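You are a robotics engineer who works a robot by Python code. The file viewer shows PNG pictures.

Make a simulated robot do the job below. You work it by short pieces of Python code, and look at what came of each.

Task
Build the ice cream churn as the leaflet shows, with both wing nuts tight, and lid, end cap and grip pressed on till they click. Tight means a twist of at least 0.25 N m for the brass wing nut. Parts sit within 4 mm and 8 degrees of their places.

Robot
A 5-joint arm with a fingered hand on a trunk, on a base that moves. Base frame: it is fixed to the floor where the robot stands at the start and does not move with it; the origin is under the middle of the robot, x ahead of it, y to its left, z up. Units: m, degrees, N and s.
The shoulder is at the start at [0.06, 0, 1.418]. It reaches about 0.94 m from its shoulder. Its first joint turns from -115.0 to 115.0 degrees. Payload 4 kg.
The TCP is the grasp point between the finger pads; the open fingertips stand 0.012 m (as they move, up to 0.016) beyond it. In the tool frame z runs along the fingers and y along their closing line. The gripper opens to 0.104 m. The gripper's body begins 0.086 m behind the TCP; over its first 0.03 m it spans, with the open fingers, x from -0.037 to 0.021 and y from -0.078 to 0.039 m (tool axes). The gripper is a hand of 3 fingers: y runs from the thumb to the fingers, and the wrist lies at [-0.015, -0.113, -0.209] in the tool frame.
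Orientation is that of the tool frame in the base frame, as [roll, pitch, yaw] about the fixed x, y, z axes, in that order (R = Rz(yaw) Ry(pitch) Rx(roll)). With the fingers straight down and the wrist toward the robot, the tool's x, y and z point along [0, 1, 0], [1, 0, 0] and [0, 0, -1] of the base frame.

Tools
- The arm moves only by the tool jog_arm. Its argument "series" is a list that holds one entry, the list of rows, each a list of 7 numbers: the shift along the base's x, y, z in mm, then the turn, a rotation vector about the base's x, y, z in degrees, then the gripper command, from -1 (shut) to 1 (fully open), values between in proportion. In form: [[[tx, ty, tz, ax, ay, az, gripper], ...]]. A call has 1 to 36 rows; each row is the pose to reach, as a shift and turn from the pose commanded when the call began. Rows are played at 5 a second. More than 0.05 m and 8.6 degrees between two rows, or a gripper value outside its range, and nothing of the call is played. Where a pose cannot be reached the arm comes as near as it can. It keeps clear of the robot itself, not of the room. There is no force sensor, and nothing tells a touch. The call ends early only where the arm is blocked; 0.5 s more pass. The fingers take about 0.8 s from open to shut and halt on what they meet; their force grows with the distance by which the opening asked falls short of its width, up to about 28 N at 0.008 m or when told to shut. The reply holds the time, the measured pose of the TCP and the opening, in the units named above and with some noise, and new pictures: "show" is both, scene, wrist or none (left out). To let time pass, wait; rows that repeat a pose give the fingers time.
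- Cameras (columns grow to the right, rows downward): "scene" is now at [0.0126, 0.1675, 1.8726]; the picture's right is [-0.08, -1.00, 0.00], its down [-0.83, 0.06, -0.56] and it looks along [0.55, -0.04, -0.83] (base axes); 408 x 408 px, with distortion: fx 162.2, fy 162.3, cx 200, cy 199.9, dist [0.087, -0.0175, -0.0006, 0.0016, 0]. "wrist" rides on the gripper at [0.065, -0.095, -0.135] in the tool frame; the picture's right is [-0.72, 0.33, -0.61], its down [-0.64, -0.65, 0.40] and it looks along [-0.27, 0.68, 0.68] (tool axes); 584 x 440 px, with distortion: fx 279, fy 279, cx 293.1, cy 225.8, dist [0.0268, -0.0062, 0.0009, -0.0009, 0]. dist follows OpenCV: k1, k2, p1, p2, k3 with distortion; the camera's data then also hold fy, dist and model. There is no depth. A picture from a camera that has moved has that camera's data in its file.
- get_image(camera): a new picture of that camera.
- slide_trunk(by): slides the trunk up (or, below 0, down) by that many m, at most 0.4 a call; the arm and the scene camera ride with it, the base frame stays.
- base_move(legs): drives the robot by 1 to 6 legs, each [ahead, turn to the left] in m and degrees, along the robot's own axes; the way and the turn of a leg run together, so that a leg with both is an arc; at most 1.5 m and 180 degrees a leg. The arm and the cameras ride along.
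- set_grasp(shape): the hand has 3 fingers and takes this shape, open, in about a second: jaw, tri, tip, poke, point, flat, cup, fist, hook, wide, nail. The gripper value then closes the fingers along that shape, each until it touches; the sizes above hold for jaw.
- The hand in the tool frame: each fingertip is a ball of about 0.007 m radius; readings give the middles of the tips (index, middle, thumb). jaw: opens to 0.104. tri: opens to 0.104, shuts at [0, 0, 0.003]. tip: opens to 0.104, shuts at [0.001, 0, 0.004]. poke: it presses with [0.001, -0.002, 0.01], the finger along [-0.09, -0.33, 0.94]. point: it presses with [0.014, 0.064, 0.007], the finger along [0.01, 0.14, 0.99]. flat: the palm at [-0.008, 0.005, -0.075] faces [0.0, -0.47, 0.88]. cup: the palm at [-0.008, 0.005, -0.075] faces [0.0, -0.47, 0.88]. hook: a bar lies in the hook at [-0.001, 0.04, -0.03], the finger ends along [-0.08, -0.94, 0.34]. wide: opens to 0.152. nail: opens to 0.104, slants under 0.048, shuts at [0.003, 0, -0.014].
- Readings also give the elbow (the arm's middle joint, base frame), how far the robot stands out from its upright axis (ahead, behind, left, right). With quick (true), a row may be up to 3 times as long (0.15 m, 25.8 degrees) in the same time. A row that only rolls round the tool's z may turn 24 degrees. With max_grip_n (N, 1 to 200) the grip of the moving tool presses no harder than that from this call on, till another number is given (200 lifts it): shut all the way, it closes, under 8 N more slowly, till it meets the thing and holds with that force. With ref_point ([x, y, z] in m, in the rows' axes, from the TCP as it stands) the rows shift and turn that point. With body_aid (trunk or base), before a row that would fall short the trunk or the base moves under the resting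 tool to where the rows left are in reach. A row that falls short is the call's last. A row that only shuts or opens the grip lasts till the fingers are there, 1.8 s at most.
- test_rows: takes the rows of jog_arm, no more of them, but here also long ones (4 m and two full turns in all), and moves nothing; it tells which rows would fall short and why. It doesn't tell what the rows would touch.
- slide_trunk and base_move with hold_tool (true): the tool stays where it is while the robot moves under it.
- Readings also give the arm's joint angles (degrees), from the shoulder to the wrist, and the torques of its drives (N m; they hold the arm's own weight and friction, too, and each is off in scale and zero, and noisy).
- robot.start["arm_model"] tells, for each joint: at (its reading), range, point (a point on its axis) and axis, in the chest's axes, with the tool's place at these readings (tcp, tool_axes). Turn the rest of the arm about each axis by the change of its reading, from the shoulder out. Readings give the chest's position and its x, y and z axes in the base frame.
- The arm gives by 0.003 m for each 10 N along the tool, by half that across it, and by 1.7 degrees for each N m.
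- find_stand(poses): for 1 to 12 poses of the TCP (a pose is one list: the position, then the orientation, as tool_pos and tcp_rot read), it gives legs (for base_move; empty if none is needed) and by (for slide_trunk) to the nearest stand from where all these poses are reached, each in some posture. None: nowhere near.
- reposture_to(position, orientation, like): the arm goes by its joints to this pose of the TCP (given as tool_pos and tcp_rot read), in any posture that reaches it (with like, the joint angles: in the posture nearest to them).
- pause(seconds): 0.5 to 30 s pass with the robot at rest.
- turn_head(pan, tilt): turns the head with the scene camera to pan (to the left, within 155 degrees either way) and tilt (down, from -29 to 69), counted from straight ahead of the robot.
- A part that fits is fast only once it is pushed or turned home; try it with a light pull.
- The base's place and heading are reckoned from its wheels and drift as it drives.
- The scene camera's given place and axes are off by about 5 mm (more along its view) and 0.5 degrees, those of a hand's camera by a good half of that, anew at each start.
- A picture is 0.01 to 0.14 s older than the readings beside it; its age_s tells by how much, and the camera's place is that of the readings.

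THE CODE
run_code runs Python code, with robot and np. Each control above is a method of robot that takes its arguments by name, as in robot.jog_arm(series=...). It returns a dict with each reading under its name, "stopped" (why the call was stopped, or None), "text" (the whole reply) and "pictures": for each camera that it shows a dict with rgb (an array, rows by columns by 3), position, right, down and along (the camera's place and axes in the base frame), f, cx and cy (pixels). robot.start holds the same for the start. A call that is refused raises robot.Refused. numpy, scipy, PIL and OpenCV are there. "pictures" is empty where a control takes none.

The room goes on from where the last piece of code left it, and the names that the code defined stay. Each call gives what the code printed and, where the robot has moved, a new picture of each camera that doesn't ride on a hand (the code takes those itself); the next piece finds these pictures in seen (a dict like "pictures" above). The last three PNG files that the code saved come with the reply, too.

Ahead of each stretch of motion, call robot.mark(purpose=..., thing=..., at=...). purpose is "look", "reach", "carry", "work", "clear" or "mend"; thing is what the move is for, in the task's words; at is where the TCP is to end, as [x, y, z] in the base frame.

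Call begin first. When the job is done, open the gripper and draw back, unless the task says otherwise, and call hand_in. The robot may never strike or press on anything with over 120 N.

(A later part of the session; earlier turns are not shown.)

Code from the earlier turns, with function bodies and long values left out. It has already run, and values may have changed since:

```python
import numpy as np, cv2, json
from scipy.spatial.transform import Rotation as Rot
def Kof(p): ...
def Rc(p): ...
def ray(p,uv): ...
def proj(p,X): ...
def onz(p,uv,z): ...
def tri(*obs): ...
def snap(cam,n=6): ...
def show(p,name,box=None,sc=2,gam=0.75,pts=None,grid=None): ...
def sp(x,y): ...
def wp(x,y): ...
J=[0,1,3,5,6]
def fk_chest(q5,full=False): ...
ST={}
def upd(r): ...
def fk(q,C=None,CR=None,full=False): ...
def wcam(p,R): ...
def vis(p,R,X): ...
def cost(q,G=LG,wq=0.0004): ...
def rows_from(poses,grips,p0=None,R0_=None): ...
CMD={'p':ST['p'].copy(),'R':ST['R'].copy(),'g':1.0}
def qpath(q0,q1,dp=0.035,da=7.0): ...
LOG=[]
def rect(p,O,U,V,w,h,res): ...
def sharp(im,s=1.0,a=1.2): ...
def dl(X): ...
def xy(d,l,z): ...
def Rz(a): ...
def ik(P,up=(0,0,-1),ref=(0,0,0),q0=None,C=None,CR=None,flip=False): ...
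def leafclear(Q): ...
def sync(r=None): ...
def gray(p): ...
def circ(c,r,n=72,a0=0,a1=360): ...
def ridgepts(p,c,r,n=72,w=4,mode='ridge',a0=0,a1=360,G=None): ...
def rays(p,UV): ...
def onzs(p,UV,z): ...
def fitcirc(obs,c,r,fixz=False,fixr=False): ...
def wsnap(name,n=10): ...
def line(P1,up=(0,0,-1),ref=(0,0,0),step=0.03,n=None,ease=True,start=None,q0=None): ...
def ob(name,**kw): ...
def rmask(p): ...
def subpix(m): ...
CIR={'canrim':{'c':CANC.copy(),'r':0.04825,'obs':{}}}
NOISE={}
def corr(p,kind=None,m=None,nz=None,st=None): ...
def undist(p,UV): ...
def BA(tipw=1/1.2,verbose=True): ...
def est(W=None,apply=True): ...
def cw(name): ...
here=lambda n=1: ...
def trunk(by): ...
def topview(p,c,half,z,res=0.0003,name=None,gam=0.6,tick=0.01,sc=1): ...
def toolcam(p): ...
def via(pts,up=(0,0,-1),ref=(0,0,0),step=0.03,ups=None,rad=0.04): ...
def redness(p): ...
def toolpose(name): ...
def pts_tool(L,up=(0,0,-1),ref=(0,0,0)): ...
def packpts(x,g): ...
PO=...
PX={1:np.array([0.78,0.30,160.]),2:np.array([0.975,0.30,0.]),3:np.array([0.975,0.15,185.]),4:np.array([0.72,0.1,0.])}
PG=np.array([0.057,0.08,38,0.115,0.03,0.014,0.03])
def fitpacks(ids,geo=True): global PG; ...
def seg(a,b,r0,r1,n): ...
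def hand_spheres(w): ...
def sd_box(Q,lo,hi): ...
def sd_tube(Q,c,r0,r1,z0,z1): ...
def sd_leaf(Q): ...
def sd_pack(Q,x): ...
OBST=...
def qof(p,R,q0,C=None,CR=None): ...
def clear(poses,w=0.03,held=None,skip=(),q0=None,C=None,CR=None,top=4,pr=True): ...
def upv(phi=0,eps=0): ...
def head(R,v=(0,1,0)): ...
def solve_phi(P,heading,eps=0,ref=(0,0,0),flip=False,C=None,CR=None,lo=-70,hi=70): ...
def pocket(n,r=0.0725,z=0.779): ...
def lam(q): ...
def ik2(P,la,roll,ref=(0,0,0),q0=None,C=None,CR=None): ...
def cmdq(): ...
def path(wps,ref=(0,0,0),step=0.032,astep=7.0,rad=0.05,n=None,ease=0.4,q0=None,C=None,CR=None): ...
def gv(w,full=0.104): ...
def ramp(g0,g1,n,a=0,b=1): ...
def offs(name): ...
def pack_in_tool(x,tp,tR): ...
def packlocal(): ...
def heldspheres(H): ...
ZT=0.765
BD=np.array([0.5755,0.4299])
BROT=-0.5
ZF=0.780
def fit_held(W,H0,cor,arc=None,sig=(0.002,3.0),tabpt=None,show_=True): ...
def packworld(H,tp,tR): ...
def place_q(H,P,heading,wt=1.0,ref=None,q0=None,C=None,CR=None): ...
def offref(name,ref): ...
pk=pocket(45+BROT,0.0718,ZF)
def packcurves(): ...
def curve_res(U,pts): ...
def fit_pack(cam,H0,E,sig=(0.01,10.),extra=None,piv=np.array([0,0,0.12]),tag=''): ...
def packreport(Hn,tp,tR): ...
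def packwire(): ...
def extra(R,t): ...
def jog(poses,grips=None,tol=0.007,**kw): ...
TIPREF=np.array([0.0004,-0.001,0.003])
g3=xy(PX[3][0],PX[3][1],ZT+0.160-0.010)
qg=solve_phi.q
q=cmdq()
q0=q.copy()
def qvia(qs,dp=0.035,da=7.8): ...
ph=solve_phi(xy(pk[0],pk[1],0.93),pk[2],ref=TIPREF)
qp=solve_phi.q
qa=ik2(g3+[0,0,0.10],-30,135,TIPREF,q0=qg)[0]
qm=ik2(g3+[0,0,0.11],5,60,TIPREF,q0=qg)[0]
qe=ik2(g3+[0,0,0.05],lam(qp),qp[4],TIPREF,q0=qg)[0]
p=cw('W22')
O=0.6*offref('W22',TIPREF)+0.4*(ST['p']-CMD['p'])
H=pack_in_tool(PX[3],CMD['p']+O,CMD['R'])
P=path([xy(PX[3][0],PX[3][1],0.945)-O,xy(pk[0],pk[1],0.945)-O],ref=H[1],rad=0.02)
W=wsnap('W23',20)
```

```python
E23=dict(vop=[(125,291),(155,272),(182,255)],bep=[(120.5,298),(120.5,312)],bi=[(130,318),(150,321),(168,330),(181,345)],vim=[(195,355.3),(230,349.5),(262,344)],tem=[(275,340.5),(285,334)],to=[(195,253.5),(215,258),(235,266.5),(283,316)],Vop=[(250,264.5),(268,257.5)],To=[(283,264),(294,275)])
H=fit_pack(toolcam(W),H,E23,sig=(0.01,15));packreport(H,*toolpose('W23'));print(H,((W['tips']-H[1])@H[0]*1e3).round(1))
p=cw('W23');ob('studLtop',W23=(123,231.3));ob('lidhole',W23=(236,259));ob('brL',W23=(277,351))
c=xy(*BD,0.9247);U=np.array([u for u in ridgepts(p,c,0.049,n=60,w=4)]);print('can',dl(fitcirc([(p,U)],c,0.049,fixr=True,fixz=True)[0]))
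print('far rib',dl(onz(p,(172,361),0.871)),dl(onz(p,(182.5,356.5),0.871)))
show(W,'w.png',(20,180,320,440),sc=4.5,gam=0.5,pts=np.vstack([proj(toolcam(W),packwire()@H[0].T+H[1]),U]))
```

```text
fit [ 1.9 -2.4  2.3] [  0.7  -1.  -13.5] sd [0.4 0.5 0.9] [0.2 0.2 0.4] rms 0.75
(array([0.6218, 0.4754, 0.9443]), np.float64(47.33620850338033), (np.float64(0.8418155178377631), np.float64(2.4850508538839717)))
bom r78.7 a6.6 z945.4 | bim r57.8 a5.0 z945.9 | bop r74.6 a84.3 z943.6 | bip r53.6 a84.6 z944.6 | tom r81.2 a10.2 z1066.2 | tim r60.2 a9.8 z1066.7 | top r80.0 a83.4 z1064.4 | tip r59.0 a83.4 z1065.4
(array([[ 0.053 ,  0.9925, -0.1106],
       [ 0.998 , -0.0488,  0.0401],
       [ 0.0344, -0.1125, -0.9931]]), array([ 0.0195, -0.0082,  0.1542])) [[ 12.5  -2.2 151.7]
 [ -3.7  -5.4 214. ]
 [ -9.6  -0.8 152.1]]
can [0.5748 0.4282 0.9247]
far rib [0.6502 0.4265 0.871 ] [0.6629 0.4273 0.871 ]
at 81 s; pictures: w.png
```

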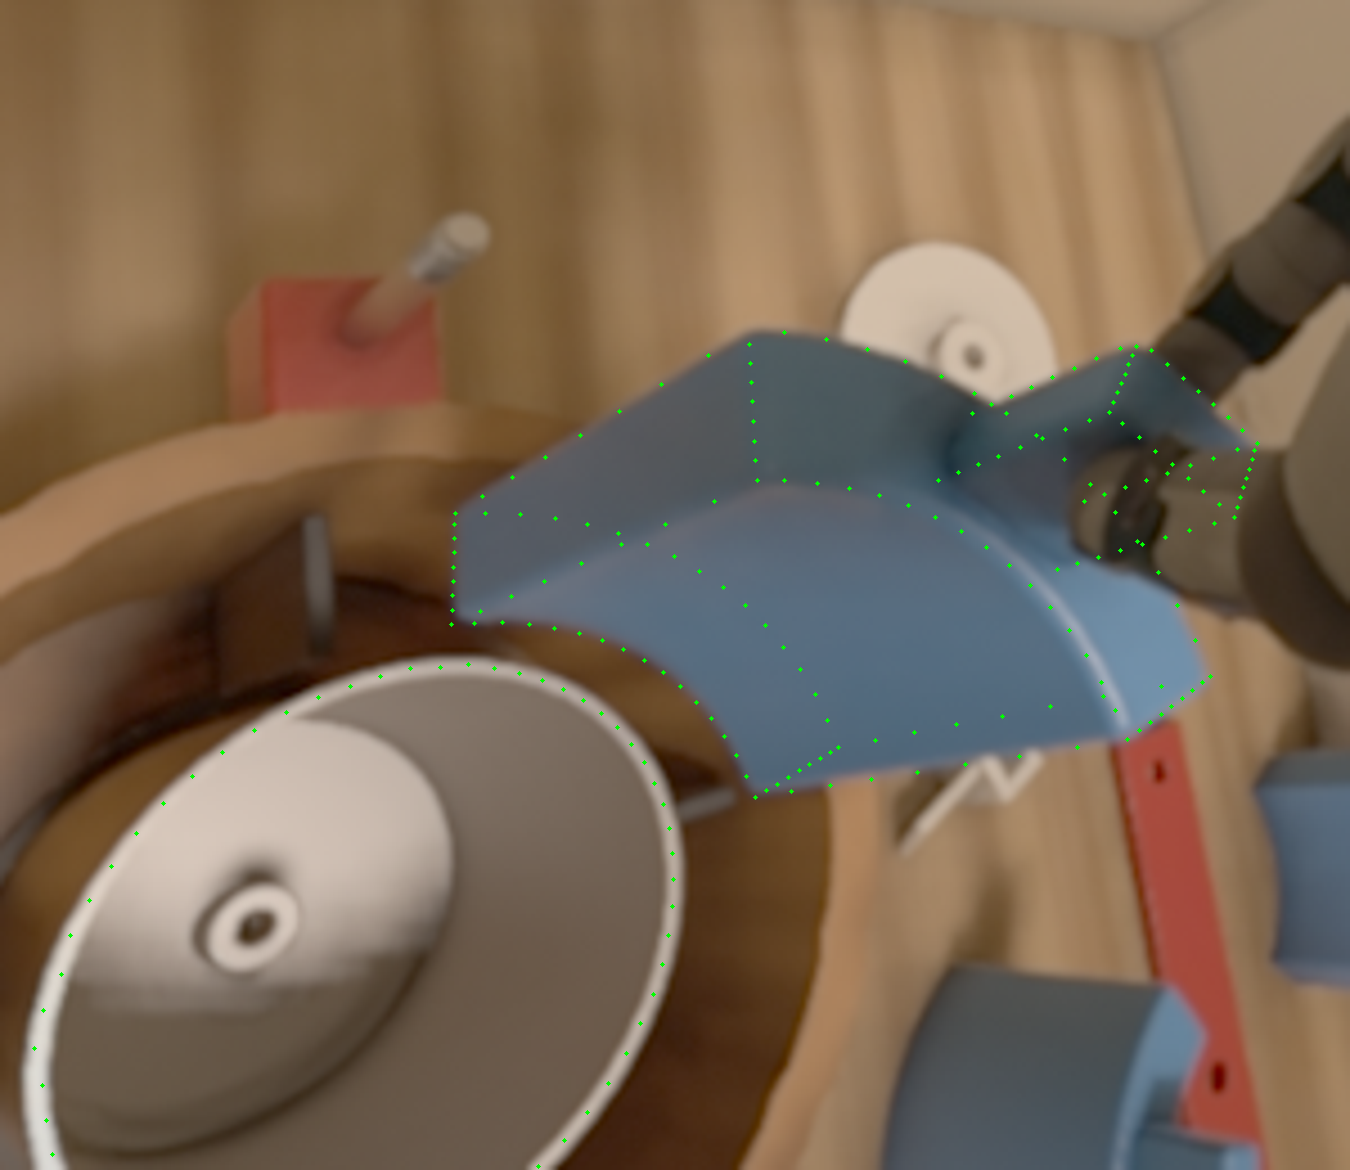

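```python
U2=np.array([u for u in ridgepts(p,xy(*BD,0.9102),0.0928,n=72,w=5,mode='up') if (u[0]<125 and u[1]<310) or u[1]>360]);CIR['bucketrim']['obs']['W23']=U2
print('bucket',dl(fitcirc([(p,U2)],xy(*BD,0.9102),0.0928,fixr=True,fixz=True)[0]),len(U2),'left rib',dl(onz(p,(89.5,296),0.871)),dl(onz(p,(90.8,323),0.871)),'stud',dl(onz(p,(123,231.3),0.982)))
BA();p=cw('W23')
print('after: bucket',dl(fitcirc([(p,U2)],xy(*BD,0.9102),0.0928,fixr=True,fixz=True)[0]),NOISE['W23'],dl(CIR['bucketrim']['c']),'far rib',dl(onz(p,(172,361),0.871)),'left rib',dl(onz(p,(89.5,296),0.871)),'can',dl(fitcirc([(p,U)],c,0.049,fixr=True,fixz=True)[0]))
H=fit_pack(toolcam(W),H,E23,sig=(0.01,15));packreport(H,*toolpose('W23'))
```

```text
bucket [0.5763 0.4294 0.9102] 17 left rib [0.5763 0.5149 0.871 ] [0.576  0.4878 0.871 ] stud [0.5773 0.5497 0.982 ]
rms 0.9035631072369034 mount [ 0.8934  0.5957 -3.8804] [-0.2816  0.5188  0.2001] sd [0.5072 0.4958 0.7389] [0.0947 0.075  0.0773]
scene [0.5892 1.0516 5.1775] [-0.2421 -0.0513  0.0274] stn {0: array([ 0.0057, -0.0012, -0.0132]), 1: array([0., 0., 0.])} tipres [-0.7734  1.1877  0.1378  0.5788  1.0084 -2.2555  0.1277 -0.493 ]
after: bucket [0.5757 0.43   0.9102] [-0.0007  0.0004  0.0001 -0.     -0.0003  0.0004] [0.5757 0.4299 0.9102] far rib [0.6496 0.4269 0.871 ] left rib [0.5757 0.5154 0.871 ] can [0.5742 0.4288 0.9247]
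 fit [0.  0.2 0.1] [-0.   0.   0.1] sd [0.4 0.5 0.9] [0.2 0.2 0.4] rms 0.73
(array([0.6212, 0.4759, 0.9443]), np.float64(47.298304330089785), (np.float64(0.8150941995410489), np.float64(2.471102127222875)))
bom r78.1 a7.0 z945.4 | bim r57.2 a5.5 z945.9 | bop r75.0 a84.8 z943.6 | bip r54.1 a85.3 z944.6 | tom r80.6 a10.6 z1066.2 | tim r59.7 a10.4 z1066.7 | top r80.4 a83.9 z1064.4 | tip r59.4 a84.1 z1065.4
at 81 s; pictures: none, as the robot has not moved
```

```python
BD=np.array([0.5757,0.4299]);pk=pocket(45+BROT,0.0718,ZF);foot=xy(pk[0],pk[1],ZF)
O=offref('W23',H[1]);print(O)
q=place_q(H,foot-O+[0,0,0.11],pk[2],wt=1.5)
P=path([(foot-O+[0,0,0.155],lam(q),q[4]),foot-O+[0,0,0.110]],ref=H[1],n=4,rad=0.006)
jog(P,-1)
W=wsnap('W24',20);packreport(H,*toolpose('W24'));p=cw('W24')
def ribwire():
    o=[]
    for a in np.radians(np.array([0,90,180,270])+BROT):
        for r in np.linspace(0.056,0.088,9): o.append(xy(BD[0]+r*np.cos(a),BD[1]+r*np.sin(a),0.871))
    return np.array(o)
show(W,'w.png',(60,180,320,420),sc=5.2,gam=0.5,grid=20,pts=np.vstack([proj(toolcam(W),packwire()@H[0].T+H[1]),proj(p,ribwire())]))
```

```text
[-0.0001  0.0016  0.001 ]
place [-34.9  55.4 126.8 -42.   -9.9] tilt [ 0. -0.] yaw err 0.0 pos [ 0. -0. -0.]
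t 82.0 dl [0.6309 0.4793 1.0443] err [ 0.8  1.  -0.4] [-0.  -0.1  0.1] w 0.0076 q [-34.9  55.6 126.5 -42.  -10. ] tq [  0.8  -15.5   -2.34  -0.84  -0.07] zc 1.4434
W24 vs cmd: read [ 0.8  1.  -0.4] [-0.01 -0.12  0.08] cam [ 2.   0.3 -0.4] [-0.08 -0.17  0.14] fk [ 1.6  0.5 -0.7] [ 0.01 -0.17  0.02]
(array([0.6298, 0.4794, 0.8885]), np.float64(44.66796448313467), (np.float64(-0.17840104886343697), np.float64(0.01655920097542765)))
bom r85.0 a7.9 z888.6 | bim r64.0 a7.6 z888.5 | bop r81.7 a78.3 z888.4 | bip r60.8 a77.4 z888.4 | tom r84.6 a7.9 z1009.5 | tim r63.7 a7.7 z1009.5 | top r81.7 a78.6 z1009.3 | tip r60.7 a77.8 z1009.3
at 82 s; pictures: scene, w.png
```

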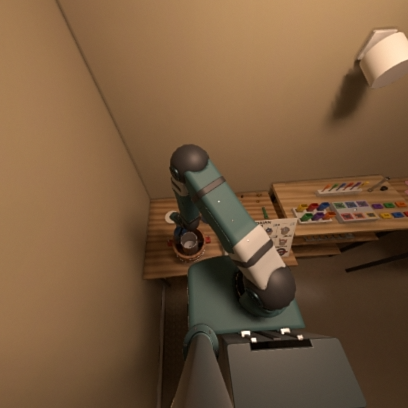

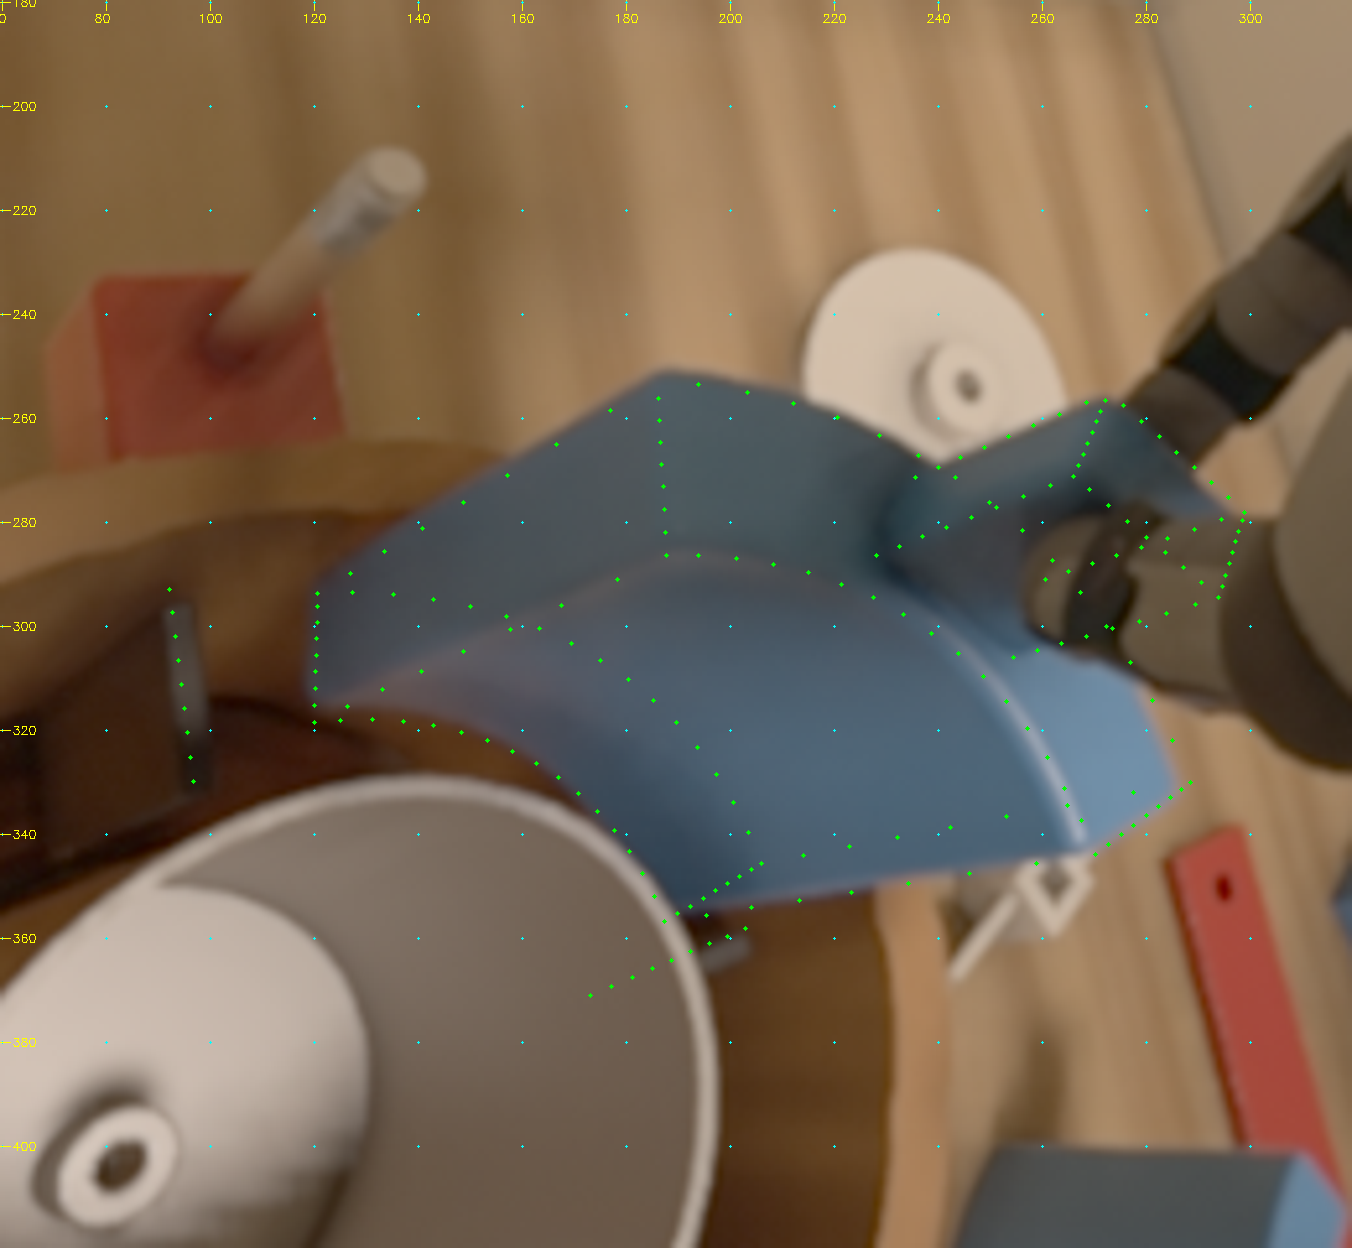

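```python
print('far rib end',dl(tri((cw('W23'),(182.5,356.5)),(cw('W24'),(203,361.5)),(cw('W8'),(140,294)))[0]))
E24=dict(vop=[(124,289.5),(155,269.3),(182,252.5)],bep=[(119,297),(118.5,310)],bi=[(130,315.5),(150,319),(168,330)],vim=[(197,354.5),(230,349.5),(255,345)],tem=[(274,339.5),(283,333.5)],to=[(195,251.3),(215,256.5),(235,265.5),(281,316)],Vop=[(250,264),(268,257)],To=[(283,264),(294,275)])
H=fit_pack(toolcam(W),H,E24,sig=(0.002,2));packreport(H,*toolpose('W24'))
O=0.7*offref('W24',H[1])+0.3*(ST['p']-CMD['p']);print(O)
P=path([foot-O+[0,0,0.095],foot-O+[0,0,0.004]],ref=H[1],n=8,rad=0.005,ease=0.2)
jog(P,-1)
W=wsnap('W25',20);packreport(H,*toolpose('W25'));p=cw('W25')
show(W,'w.png',(60,160,340,420),sc=5,gam=0.5,grid=20,pts=np.vstack([proj(toolcam(W),packwire()@H[0].T+H[1]),proj(p,ribwire())]))
```

```text
far rib end [0.6603 0.4278 0.8764]
 fit [0.8 0.1 0.1] [0.  0.5 1.2] sd [0.3 0.5 0.8] [0.2 0.2 0.4] rms 0.59
(array([0.6287, 0.4811, 0.8883]), np.float64(43.53044562166722), (np.float64(0.13715256750570853), np.float64(-0.4680356392644227)))
bom r83.3 a8.8 z888.0 | bim r62.3 a9.2 z888.0 | bop r84.0 a79.0 z888.7 | bip r63.0 a78.7 z888.5 | tom r83.5 a8.1 z1008.9 | tim r62.5 a8.3 z1008.9 | top r83.1 a78.6 z1009.6 | tip r62.1 a78.3 z1009.4
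[ 0.002   0.0003 -0.0004]
t 84.0 dl [0.6277 0.479  0.9395] err [-0.9  2.1 -0.8] [ 0.  -0.1  0.2] w 0.0076 q [-35.   74.2 114.1 -48.2  -9.9] tq [  0.11 -17.08  -1.21  -0.76  -0.01] zc 1.4434
W25 vs cmd: read [-0.9  2.1 -0.8] [ 0.   -0.11  0.2 ] cam [ 0.9  0.9 -0.7] [ 0.11 -0.17  0.23] fk [-0.   0.8 -1.3] [ 0.08 -0.13  0.07]
(array([0.6261, 0.4809, 0.7837]), np.float64(43.596061891080794), (np.float64(0.1784577231378773), np.float64(-0.6338094467359661)))
bom r80.8 a8.9 z783.2 | bim r59.8 a9.5 z783.2 | bop r83.3 a80.7 z784.1 | bip r62.3 a81.0 z783.9 | tom r80.9 a8.0 z904.1 | tim r60.0 a8.1 z904.1 | top r82.0 a80.3 z905.1 | tip r61.1 a80.5 z904.8
at 84 s; pictures: scene, w.png
```

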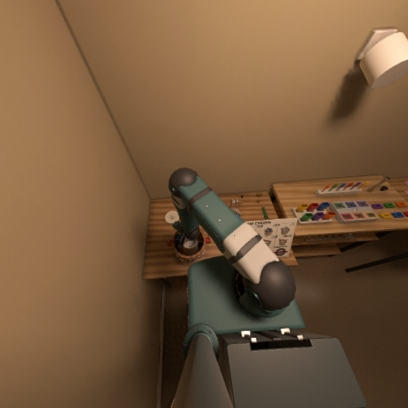

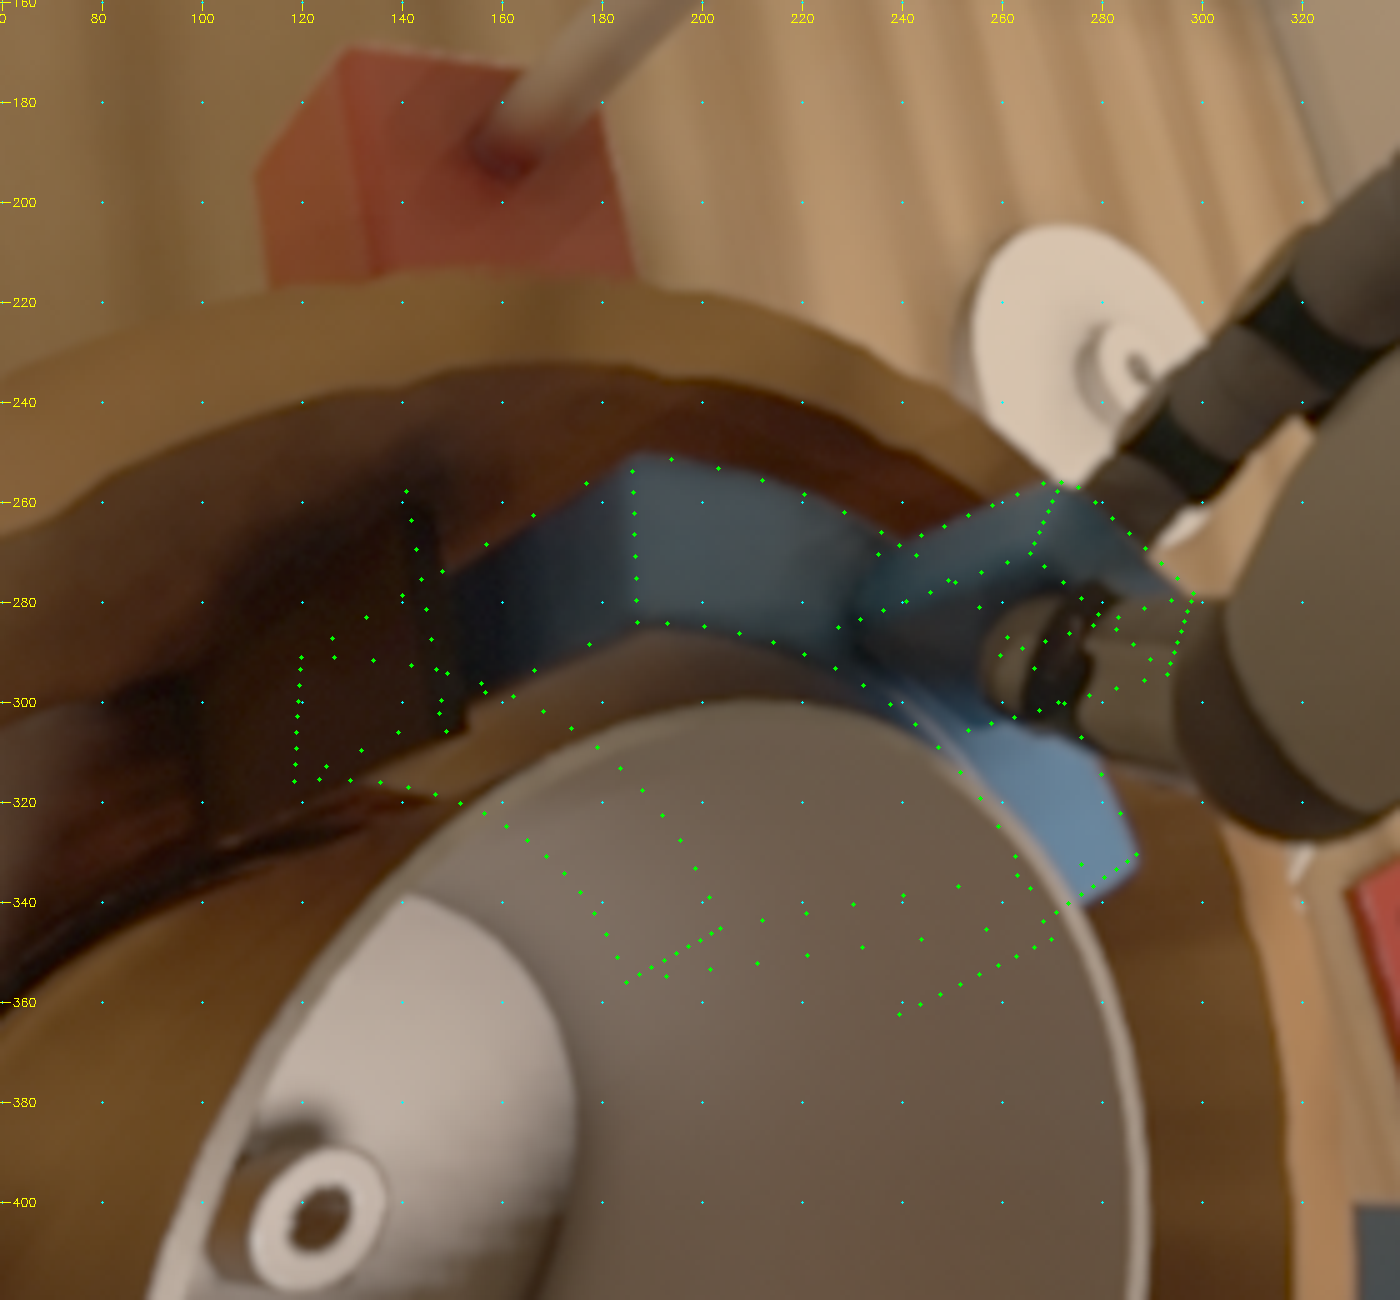

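```python
p0=CMD['p'].copy()
P=path([p0-[0,0,0.0045]],n=1)
jog(P+P,[-1,gv(0.022)],max_grip_n=200)
PX[3]=np.array([0.6261,0.4809,43.6,ZF]);OBST['pack3']=lambda Q:sd_pack(Q,PX[3])
fitpacks([1,2,4],geo=False)
t1=xy(PX[1][0],PX[1][1],0.910)
ph=solve_phi(t1,PX[1][2]-90,eps=29,ref=TIPREF,lo=-40,hi=10);qb=solve_phi.q;print(ph,qb,lam(qb))
OFF=np.array([0.0003,0.001,-0.0008])
P=path([CMD['p']+[0,0,0.06],(xy(0.68,0.40,1.02),25,-30),(t1+[0,0,0.055]-OFF,lam(qb),qb[4])],ref=TIPREF,rad=0.03);print(len(P))
assert clear(P[2:],0.045)>0.008
robot.mark(purpose='reach',thing='ice pack',at=list(map(float,t1)))
jog(P,ramp(gv(0.022),gv(0.044),len(P),0.3,0.6))
W=wsnap('W26',20);p=cw('W26')
show(W,'w.png',(0,100,400,440),sc=3.6,gam=0.55,grid=20,pts=np.vstack([proj(p,packpts(PX[k],PG)['wire']) for k in (1,3)]))
```

```text
t 85.5 dl [0.6286 0.4786 0.9354] err [-0.1  1.5 -0.4] [ 0.2 -0.   0.1] w 0.021 q [-35.1  74.9 113.4 -48.2  -9.9] tq [  0.43 -15.63  -0.89  -0.6   -0.05] zc 1.4434
{1: array([  0.7566,   0.2894, 159.4433]), 2: array([ 0.9708,  0.2993, -8.3155]), 3: array([ 0.6261,  0.4809, 43.6   ,  0.78  ]), 4: array([  0.718 ,   0.0966, -12.8749])} [ 0.0606  0.0816 36.1265  0.1209  0.0248  0.0126  0.0394] rms 0.6458528668518139
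-18.933946038773904 [-12.2541  77.0188  90.8235  -5.5826 -68.6626] 17.740350642300513
11
clear: [('pack1', 31, 8, [0.007, 0.035, -0.01]), ('pack3', 69, 0, [0.007, 0.035, -0.01]), ('can', 84, 0, [0.0, -0.034, -0.01]), ('bucket', 90, 5, [0.007, 0.035, -0.01])]
t 88.1 dl [0.7578 0.2911 0.9677] err [ 1.   0.1 -0.2] [ 0.1  0.2 -0.2] w 0.042 q [-12.2  68.3  97.7  -3.7 -68.5] tq [  0.39 -17.7   -2.95  -0.32  -0.06] zc 1.4434
W26 vs cmd: read [ 1.   0.1 -0.2] [ 0.06  0.18 -0.18] cam [ 1.8 -0.2 -0.2] [ 0.14  0.02 -0.01] fk [ 0.9  0.3 -1.3] [ 0.07  0.04 -0.09]
at 88 s; pictures: scene, w.png
```

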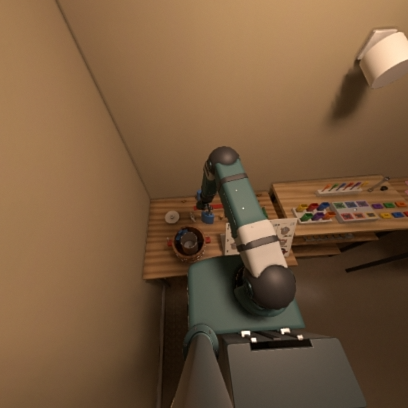

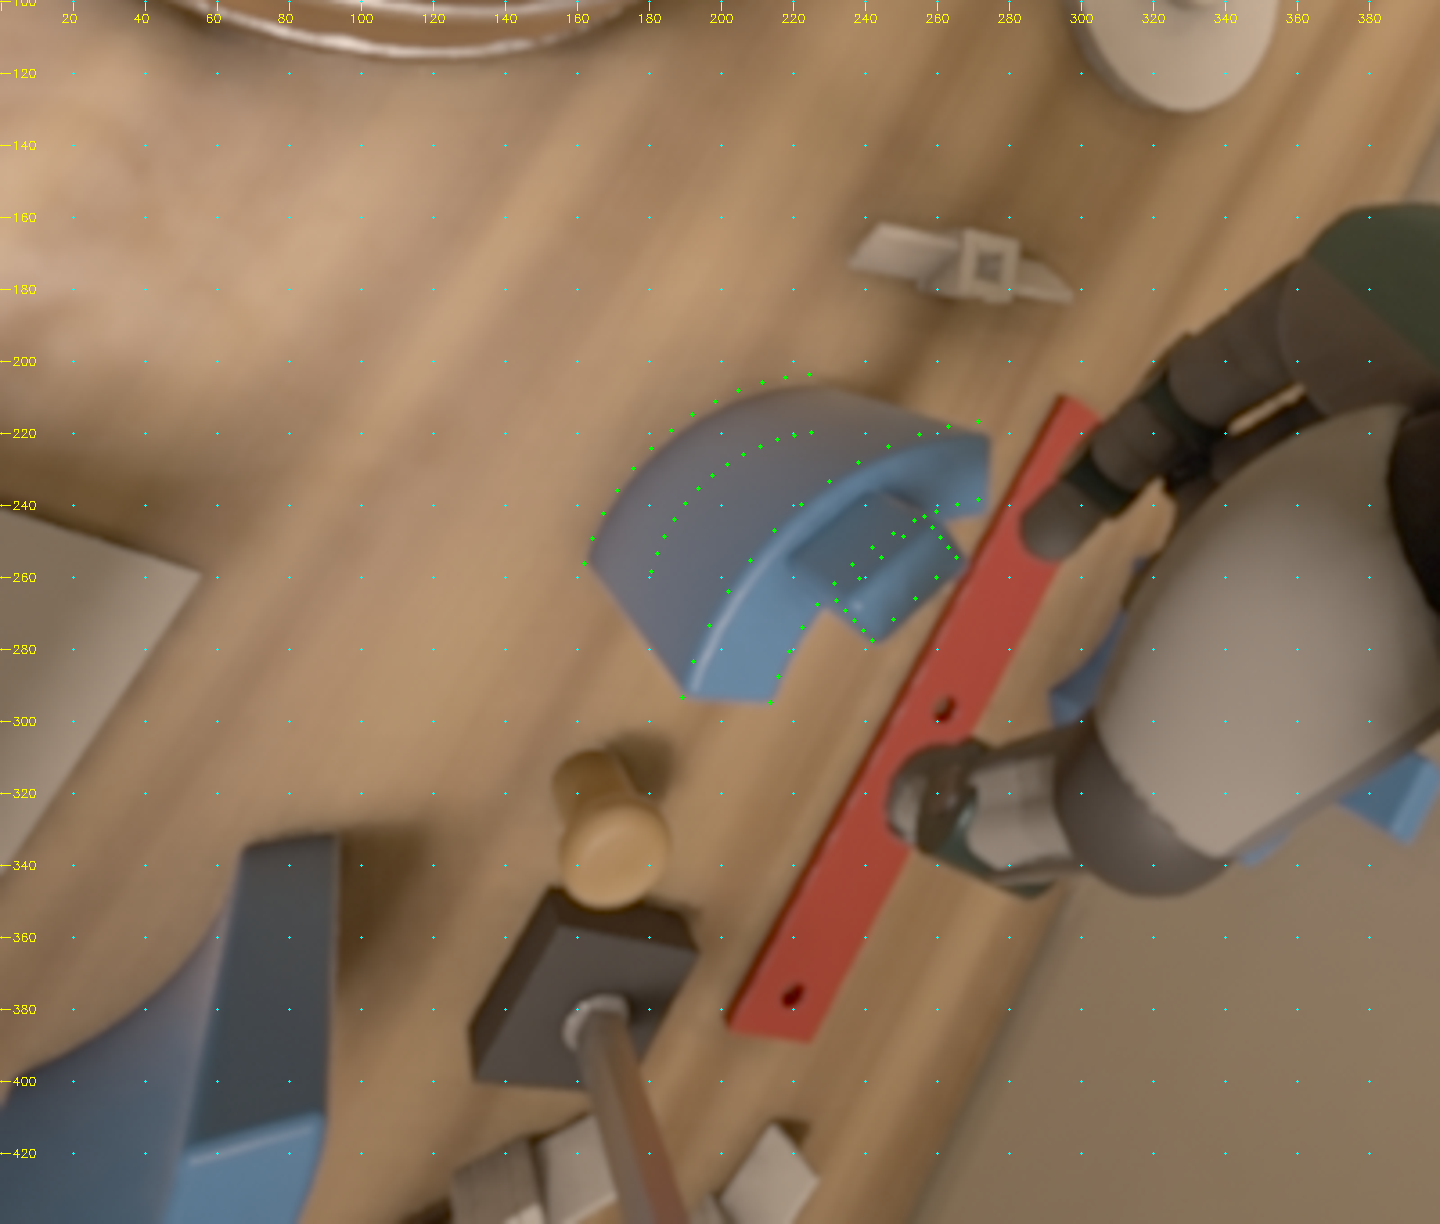

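```python
ob('padC',W26=(274.5,173.5));ob('brM',W26=(262,296.5));ob('brR',W26=(219.7,376.3));ob('bridgecorner',W26=(225,389));ob('leafbackL',W26=(56,259));ob('shaftfoot',W26=(165,385))
ob('studLtop',W24=(135,213.5));ob('lidhole',W24=(245.7,254));ob('padC',W24=(262.3,349.5))
BA()
PO[1]['W26']=dict(top=(190,293.5),tip=(214.5,295),bop=(162,255.5),tom=(274.5,220.5),tim=(274.5,241),Tip=(243.5,278.5),Tim=(268.5,256.5))
del PO[1]['W7']
PO[4]['W26']=dict(bip=(67,335),bop=(94,330.5),top=(90,409.5),tip=(50,423))
fitpacks([1,4],geo=False)
t1=xy(PX[1][0],PX[1][1],0.910)
O=0.6*offref('W26',TIPREF)+0.4*(ST['p']-CMD['p']);print(O)
ph=solve_phi(t1,PX[1][2]-90,eps=29,ref=TIPREF,lo=-40,hi=10);qb=solve_phi.q
P=path([(t1+[0,0,0.025]-O,lam(qb),qb[4]),t1-O],ref=TIPREF,n=4,rad=0.005);clear(P,0.044)
robot.mark(purpose='work',thing='ice pack',at=list(map(float,t1)))
jog(P+P[-1:],[gv(0.044)]*4+[-1],max_grip_n=4);print(ST['fingertips'])
W=wsnap('W27',20);p=cw('W27')
show(W,'w.png',(120,160,380,400),sc=5,gam=0.55,grid=20,pts=np.vstack([proj(p,packpts(PX[k],PG)['wire']) for k in (1,)]))
```

```text
rms 0.9030854388391745 mount [ 0.7681  0.3296 -4.2258] [-0.2806  0.5509  0.2025] sd [0.4836 0.4741 0.6956] [0.0841 0.07   0.0668]
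scene [0.751  0.9468 5.2253] [-0.235  -0.0637  0.0155] stn {0: array([ 0.0061, -0.0016, -0.0132]), 1: array([0., 0., 0.])} tipres [-0.7821  1.5473  0.0993  0.9073  0.9764 -1.8756  0.0676 -0.1427]
{1: array([  0.7584,   0.29  , 156.6496]), 2: array([ 0.9708,  0.2993, -8.3155]), 3: array([ 0.6261,  0.4809, 43.6   ,  0.78  ]), 4: array([  0.7178,   0.0966, -11.8632])} [ 0.0606  0.0816 36.1265  0.1209  0.0248  0.0126  0.0394] rms 0.7228571424694555
[ 0.0013  0.0002 -0.0006]
clear: [('pack1', 8, 3, [0.0, -0.033, -0.01]), ('leaflet', 83, 3, [0.068, -0.103, -0.143]), ('studR', 85, 3, [0.068, -0.103, -0.143]), ('bucket', 88, 3, [0.007, 0.033, -0.065])]
t 90.2 dl [0.7578 0.2925 0.9125] err [ 0.3  0.6 -0.2] [ 0.  -0.  -0.2] w 0.0302 q [-12.   77.4  88.7  -2.  -64.6] tq [  0.23 -17.83  -2.82  -0.29  -0.05] zc 1.4434
[[-0.0008, 0.0219, 0.0042], [-0.0093, -0.0037, -0.0503], [-0.0003, -0.0234, 0.0027]]
W27 vs cmd: read [ 0.3  0.6 -0.2] [ 0.01 -0.04 -0.18] cam [ 0.9  1.4 -1.3] [ 0.14 -0.01  0.  ] fk [ 0.2 -0.2 -1.3] [ 0.01  0.04 -0.13]
at 90 s; pictures: scene, w.png
```

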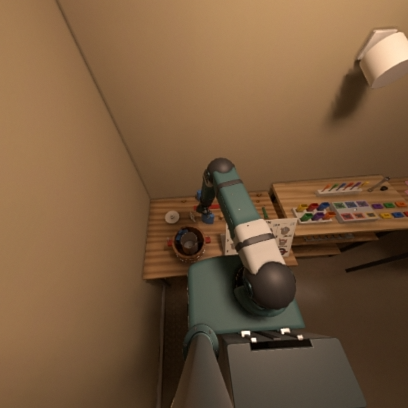

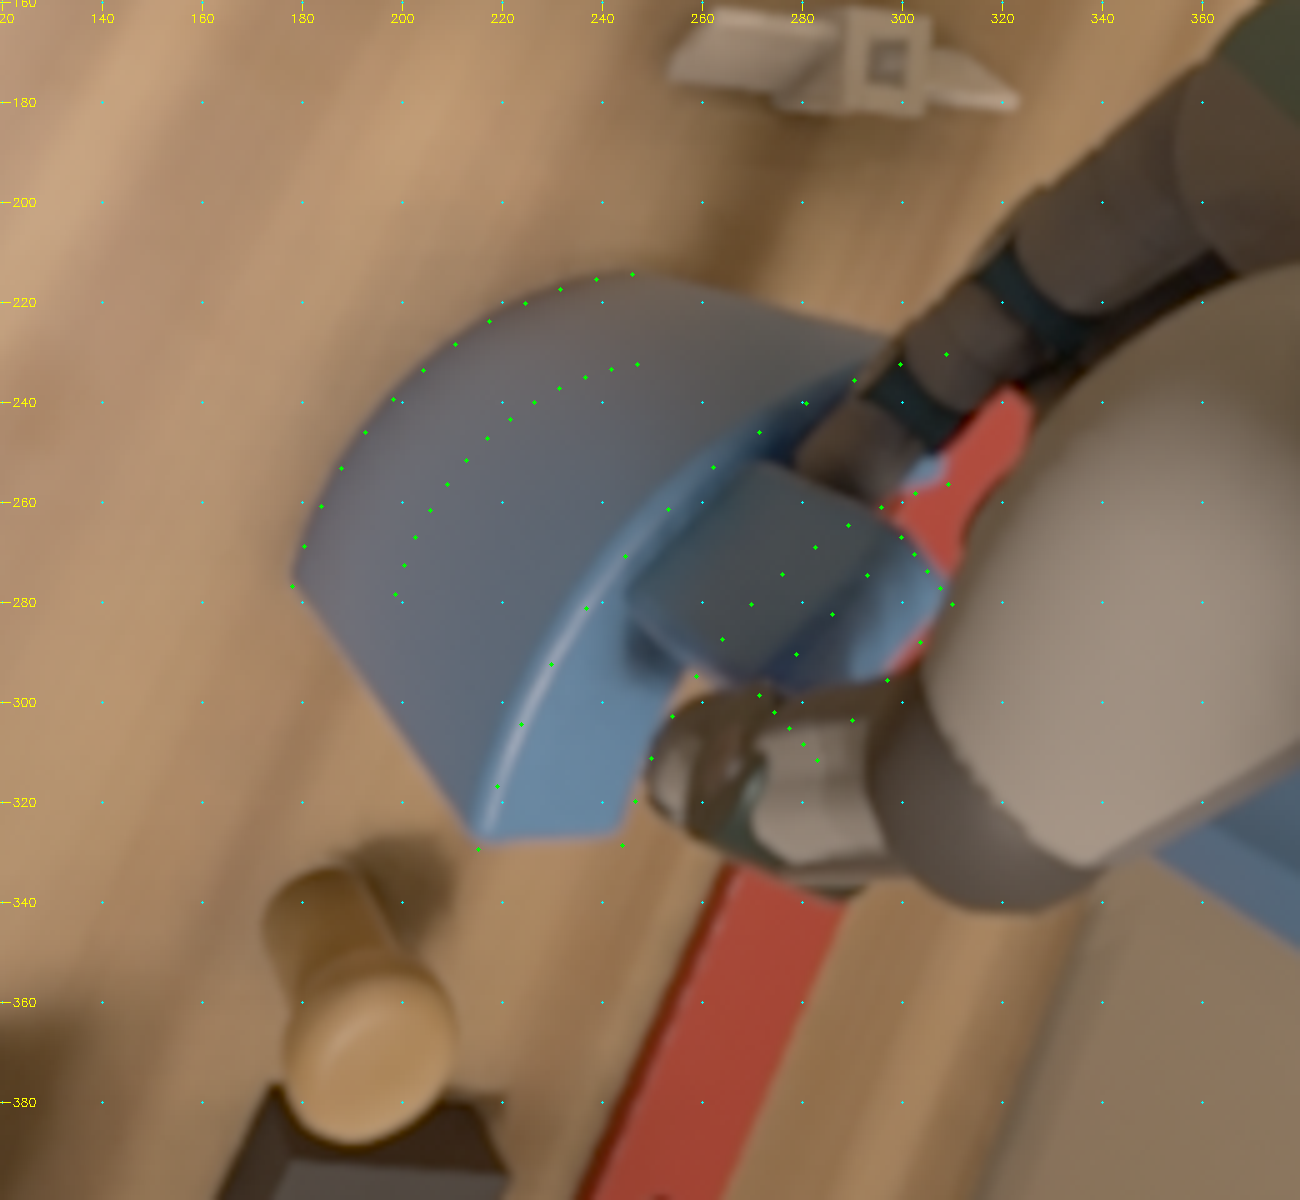

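```python
pk=pocket(135+BROT,0.0718,ZF)
ph=solve_phi(xy(pk[0],pk[1],0.93),pk[2]-90,ref=TIPREF);qp=solve_phi.q;print(ph,qp)
qz=ik2(t1,lam(qp),qp[4],TIPREF)[0];hz=head(fk(qz)[1]);print('target heading',hz)
h0=PX[1][2]-90
P=[]
for s in np.linspace(0,1,12)[1:]:
    s=0.6*s+0.4*(3*s*s-2*s**3)
    solve_phi(t1-O,h0+(hz-2-h0)*s,eps=29,ref=TIPREF,lo=-40,hi=10);P.append(fk(solve_phi.q))
clear(P,0.03,skip=('pack1',))
jog(P,-1);print(ST['fingertips'])
W=wsnap('W28',20);p=cw('W28');PX[1][2]=hz+90
show(W,'w.png',(120,160,380,400),sc=5,gam=0.55,grid=20,pts=np.vstack([proj(p,packpts(PX[k],PG)['wire']) for k in (1,)]))
```

```text
-1.4242725596254648 [-43.6846  75.999  123.519  -56.546   -2.3626]
target heading 8.099677202675146
clear: [('studR', 92, 0, [0.068, -0.103, -0.143]), ('leaflet', 92, 0, [0.068, -0.103, -0.143]), ('bucket', 94, 0, [0.007, 0.036, -0.05]), ('grip', 94, 10, [-0.012, 0.028, -0.01])]
t 92.9 dl [0.7607 0.2893 0.9123] err [ 1.1 -0.4 -0.4] [-0.1 -0.4 -0.2] w 0.0296 q [-7.1 79.6 79.9 12.1  0.2] tq [  0.07 -17.9   -3.6   -0.02  -0.11] zc 1.4434
[[0.0, 0.0207, 0.0036], [-0.0084, -0.0034, -0.0549], [-0.0009, -0.025, 0.0027]]
W28 vs cmd: read [ 1.1 -0.4 -0.4] [-0.14 -0.38 -0.21] cam [ 0.9  0.8 -1.1] [-0.09 -0.56 -0.24] fk [-0.2  0.4 -1.7] [-0.01 -0.41 -0.28]
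at 93 s; pictures: scene, w.png
```

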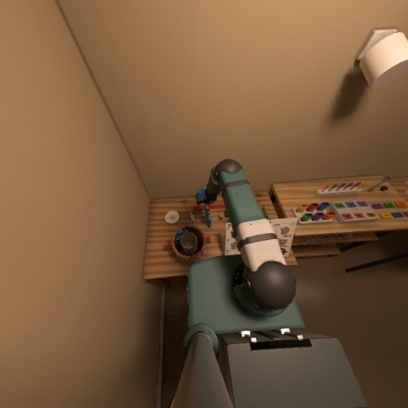

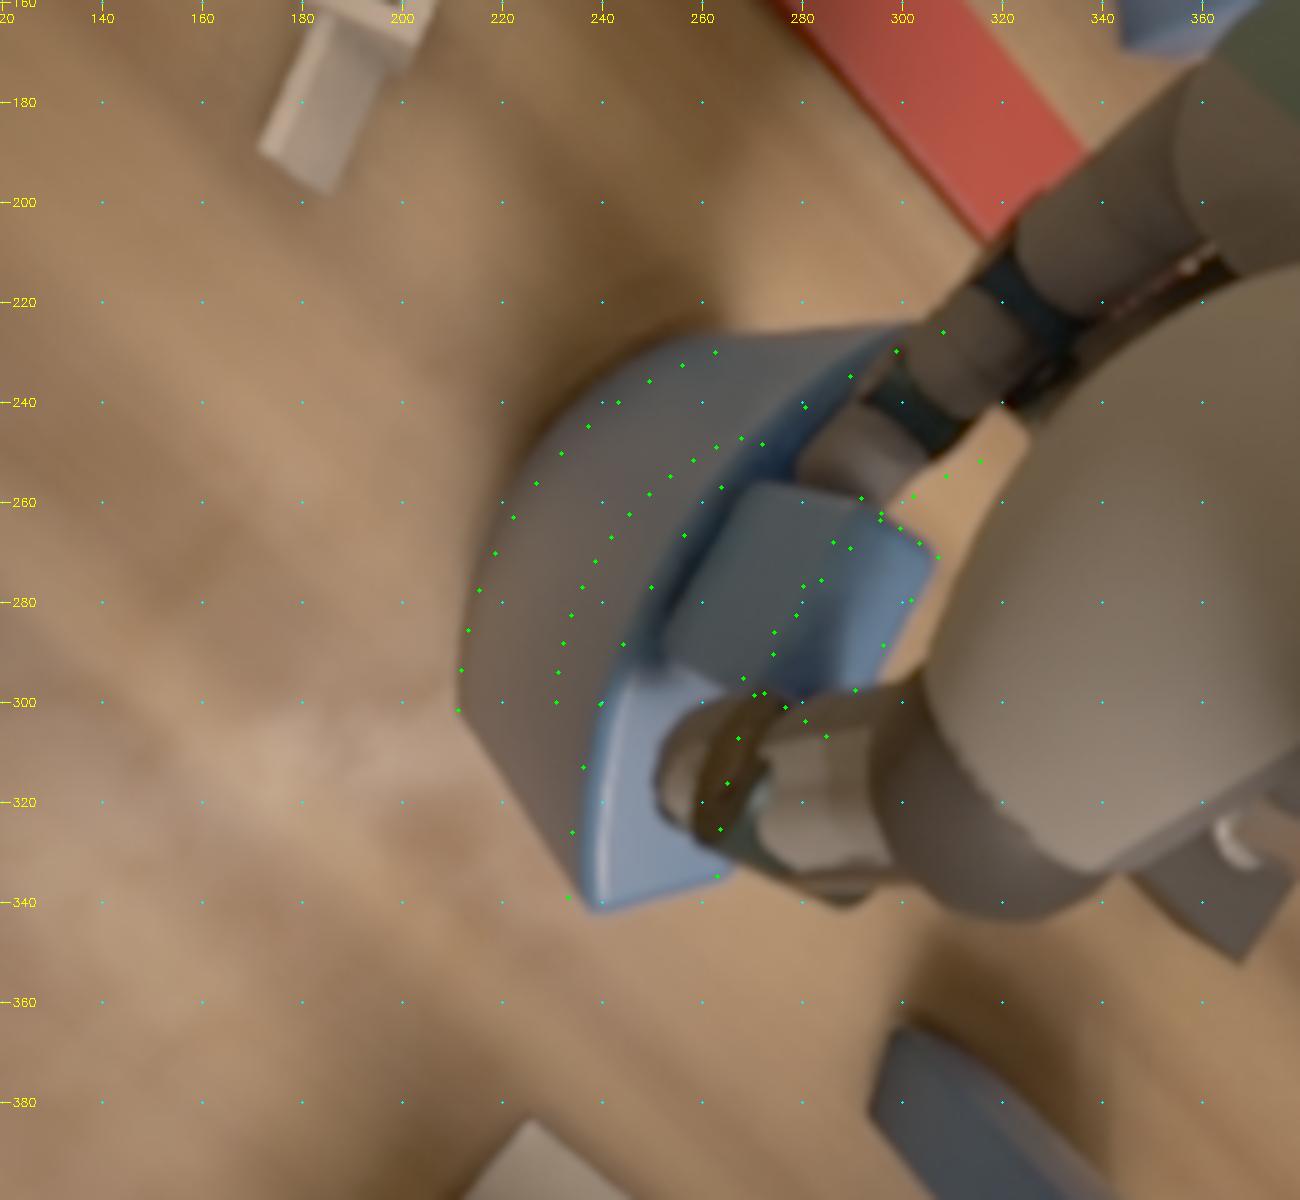

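```python
t1z=xy(PX[1][0],PX[1][1],0.9155)
P=here(1)+path([(t1z-O+[0,0,0.003],lam(qp),qp[4])],ref=TIPREF,astep=7.5)
robot.mark(purpose='reach',thing='ice pack',at=list(map(float,t1z)))
jog(P,gv(0.046));print(ST['fingertips'])
W=wsnap('W29',20);p=cw('W29')
show(W,'w.png',(100,160,360,420),sc=5,gam=0.55,grid=20,pts=np.vstack([proj(p,packpts(PX[k],PG)['wire']) for k in (1,)]))
```

```text
t 95.0 dl [0.7576 0.2896 0.9204] err [-0.5  0.4 -1.7] [ 0.1 -0.1 -0.3] w 0.0456 q [ -7.3  77.  101.8 -35.9  -2.1] tq [  0.65 -16.98  -2.17  -0.56  -0.03] zc 1.4434
[[-0.0003, 0.0304, 0.0038], [-0.0096, -0.0039, -0.0477], [0.0004, -0.0302, 0.0032]]
W29 vs cmd: read [-0.5  0.4 -1.7] [ 0.12 -0.1  -0.26] cam [ 1.1  0.6 -0.9] [ 0.17 -0.32 -0.02] fk [-0.6  0.7 -1.9] [ 0.15 -0.07 -0.16]
at 95 s; pictures: scene, w.png
```

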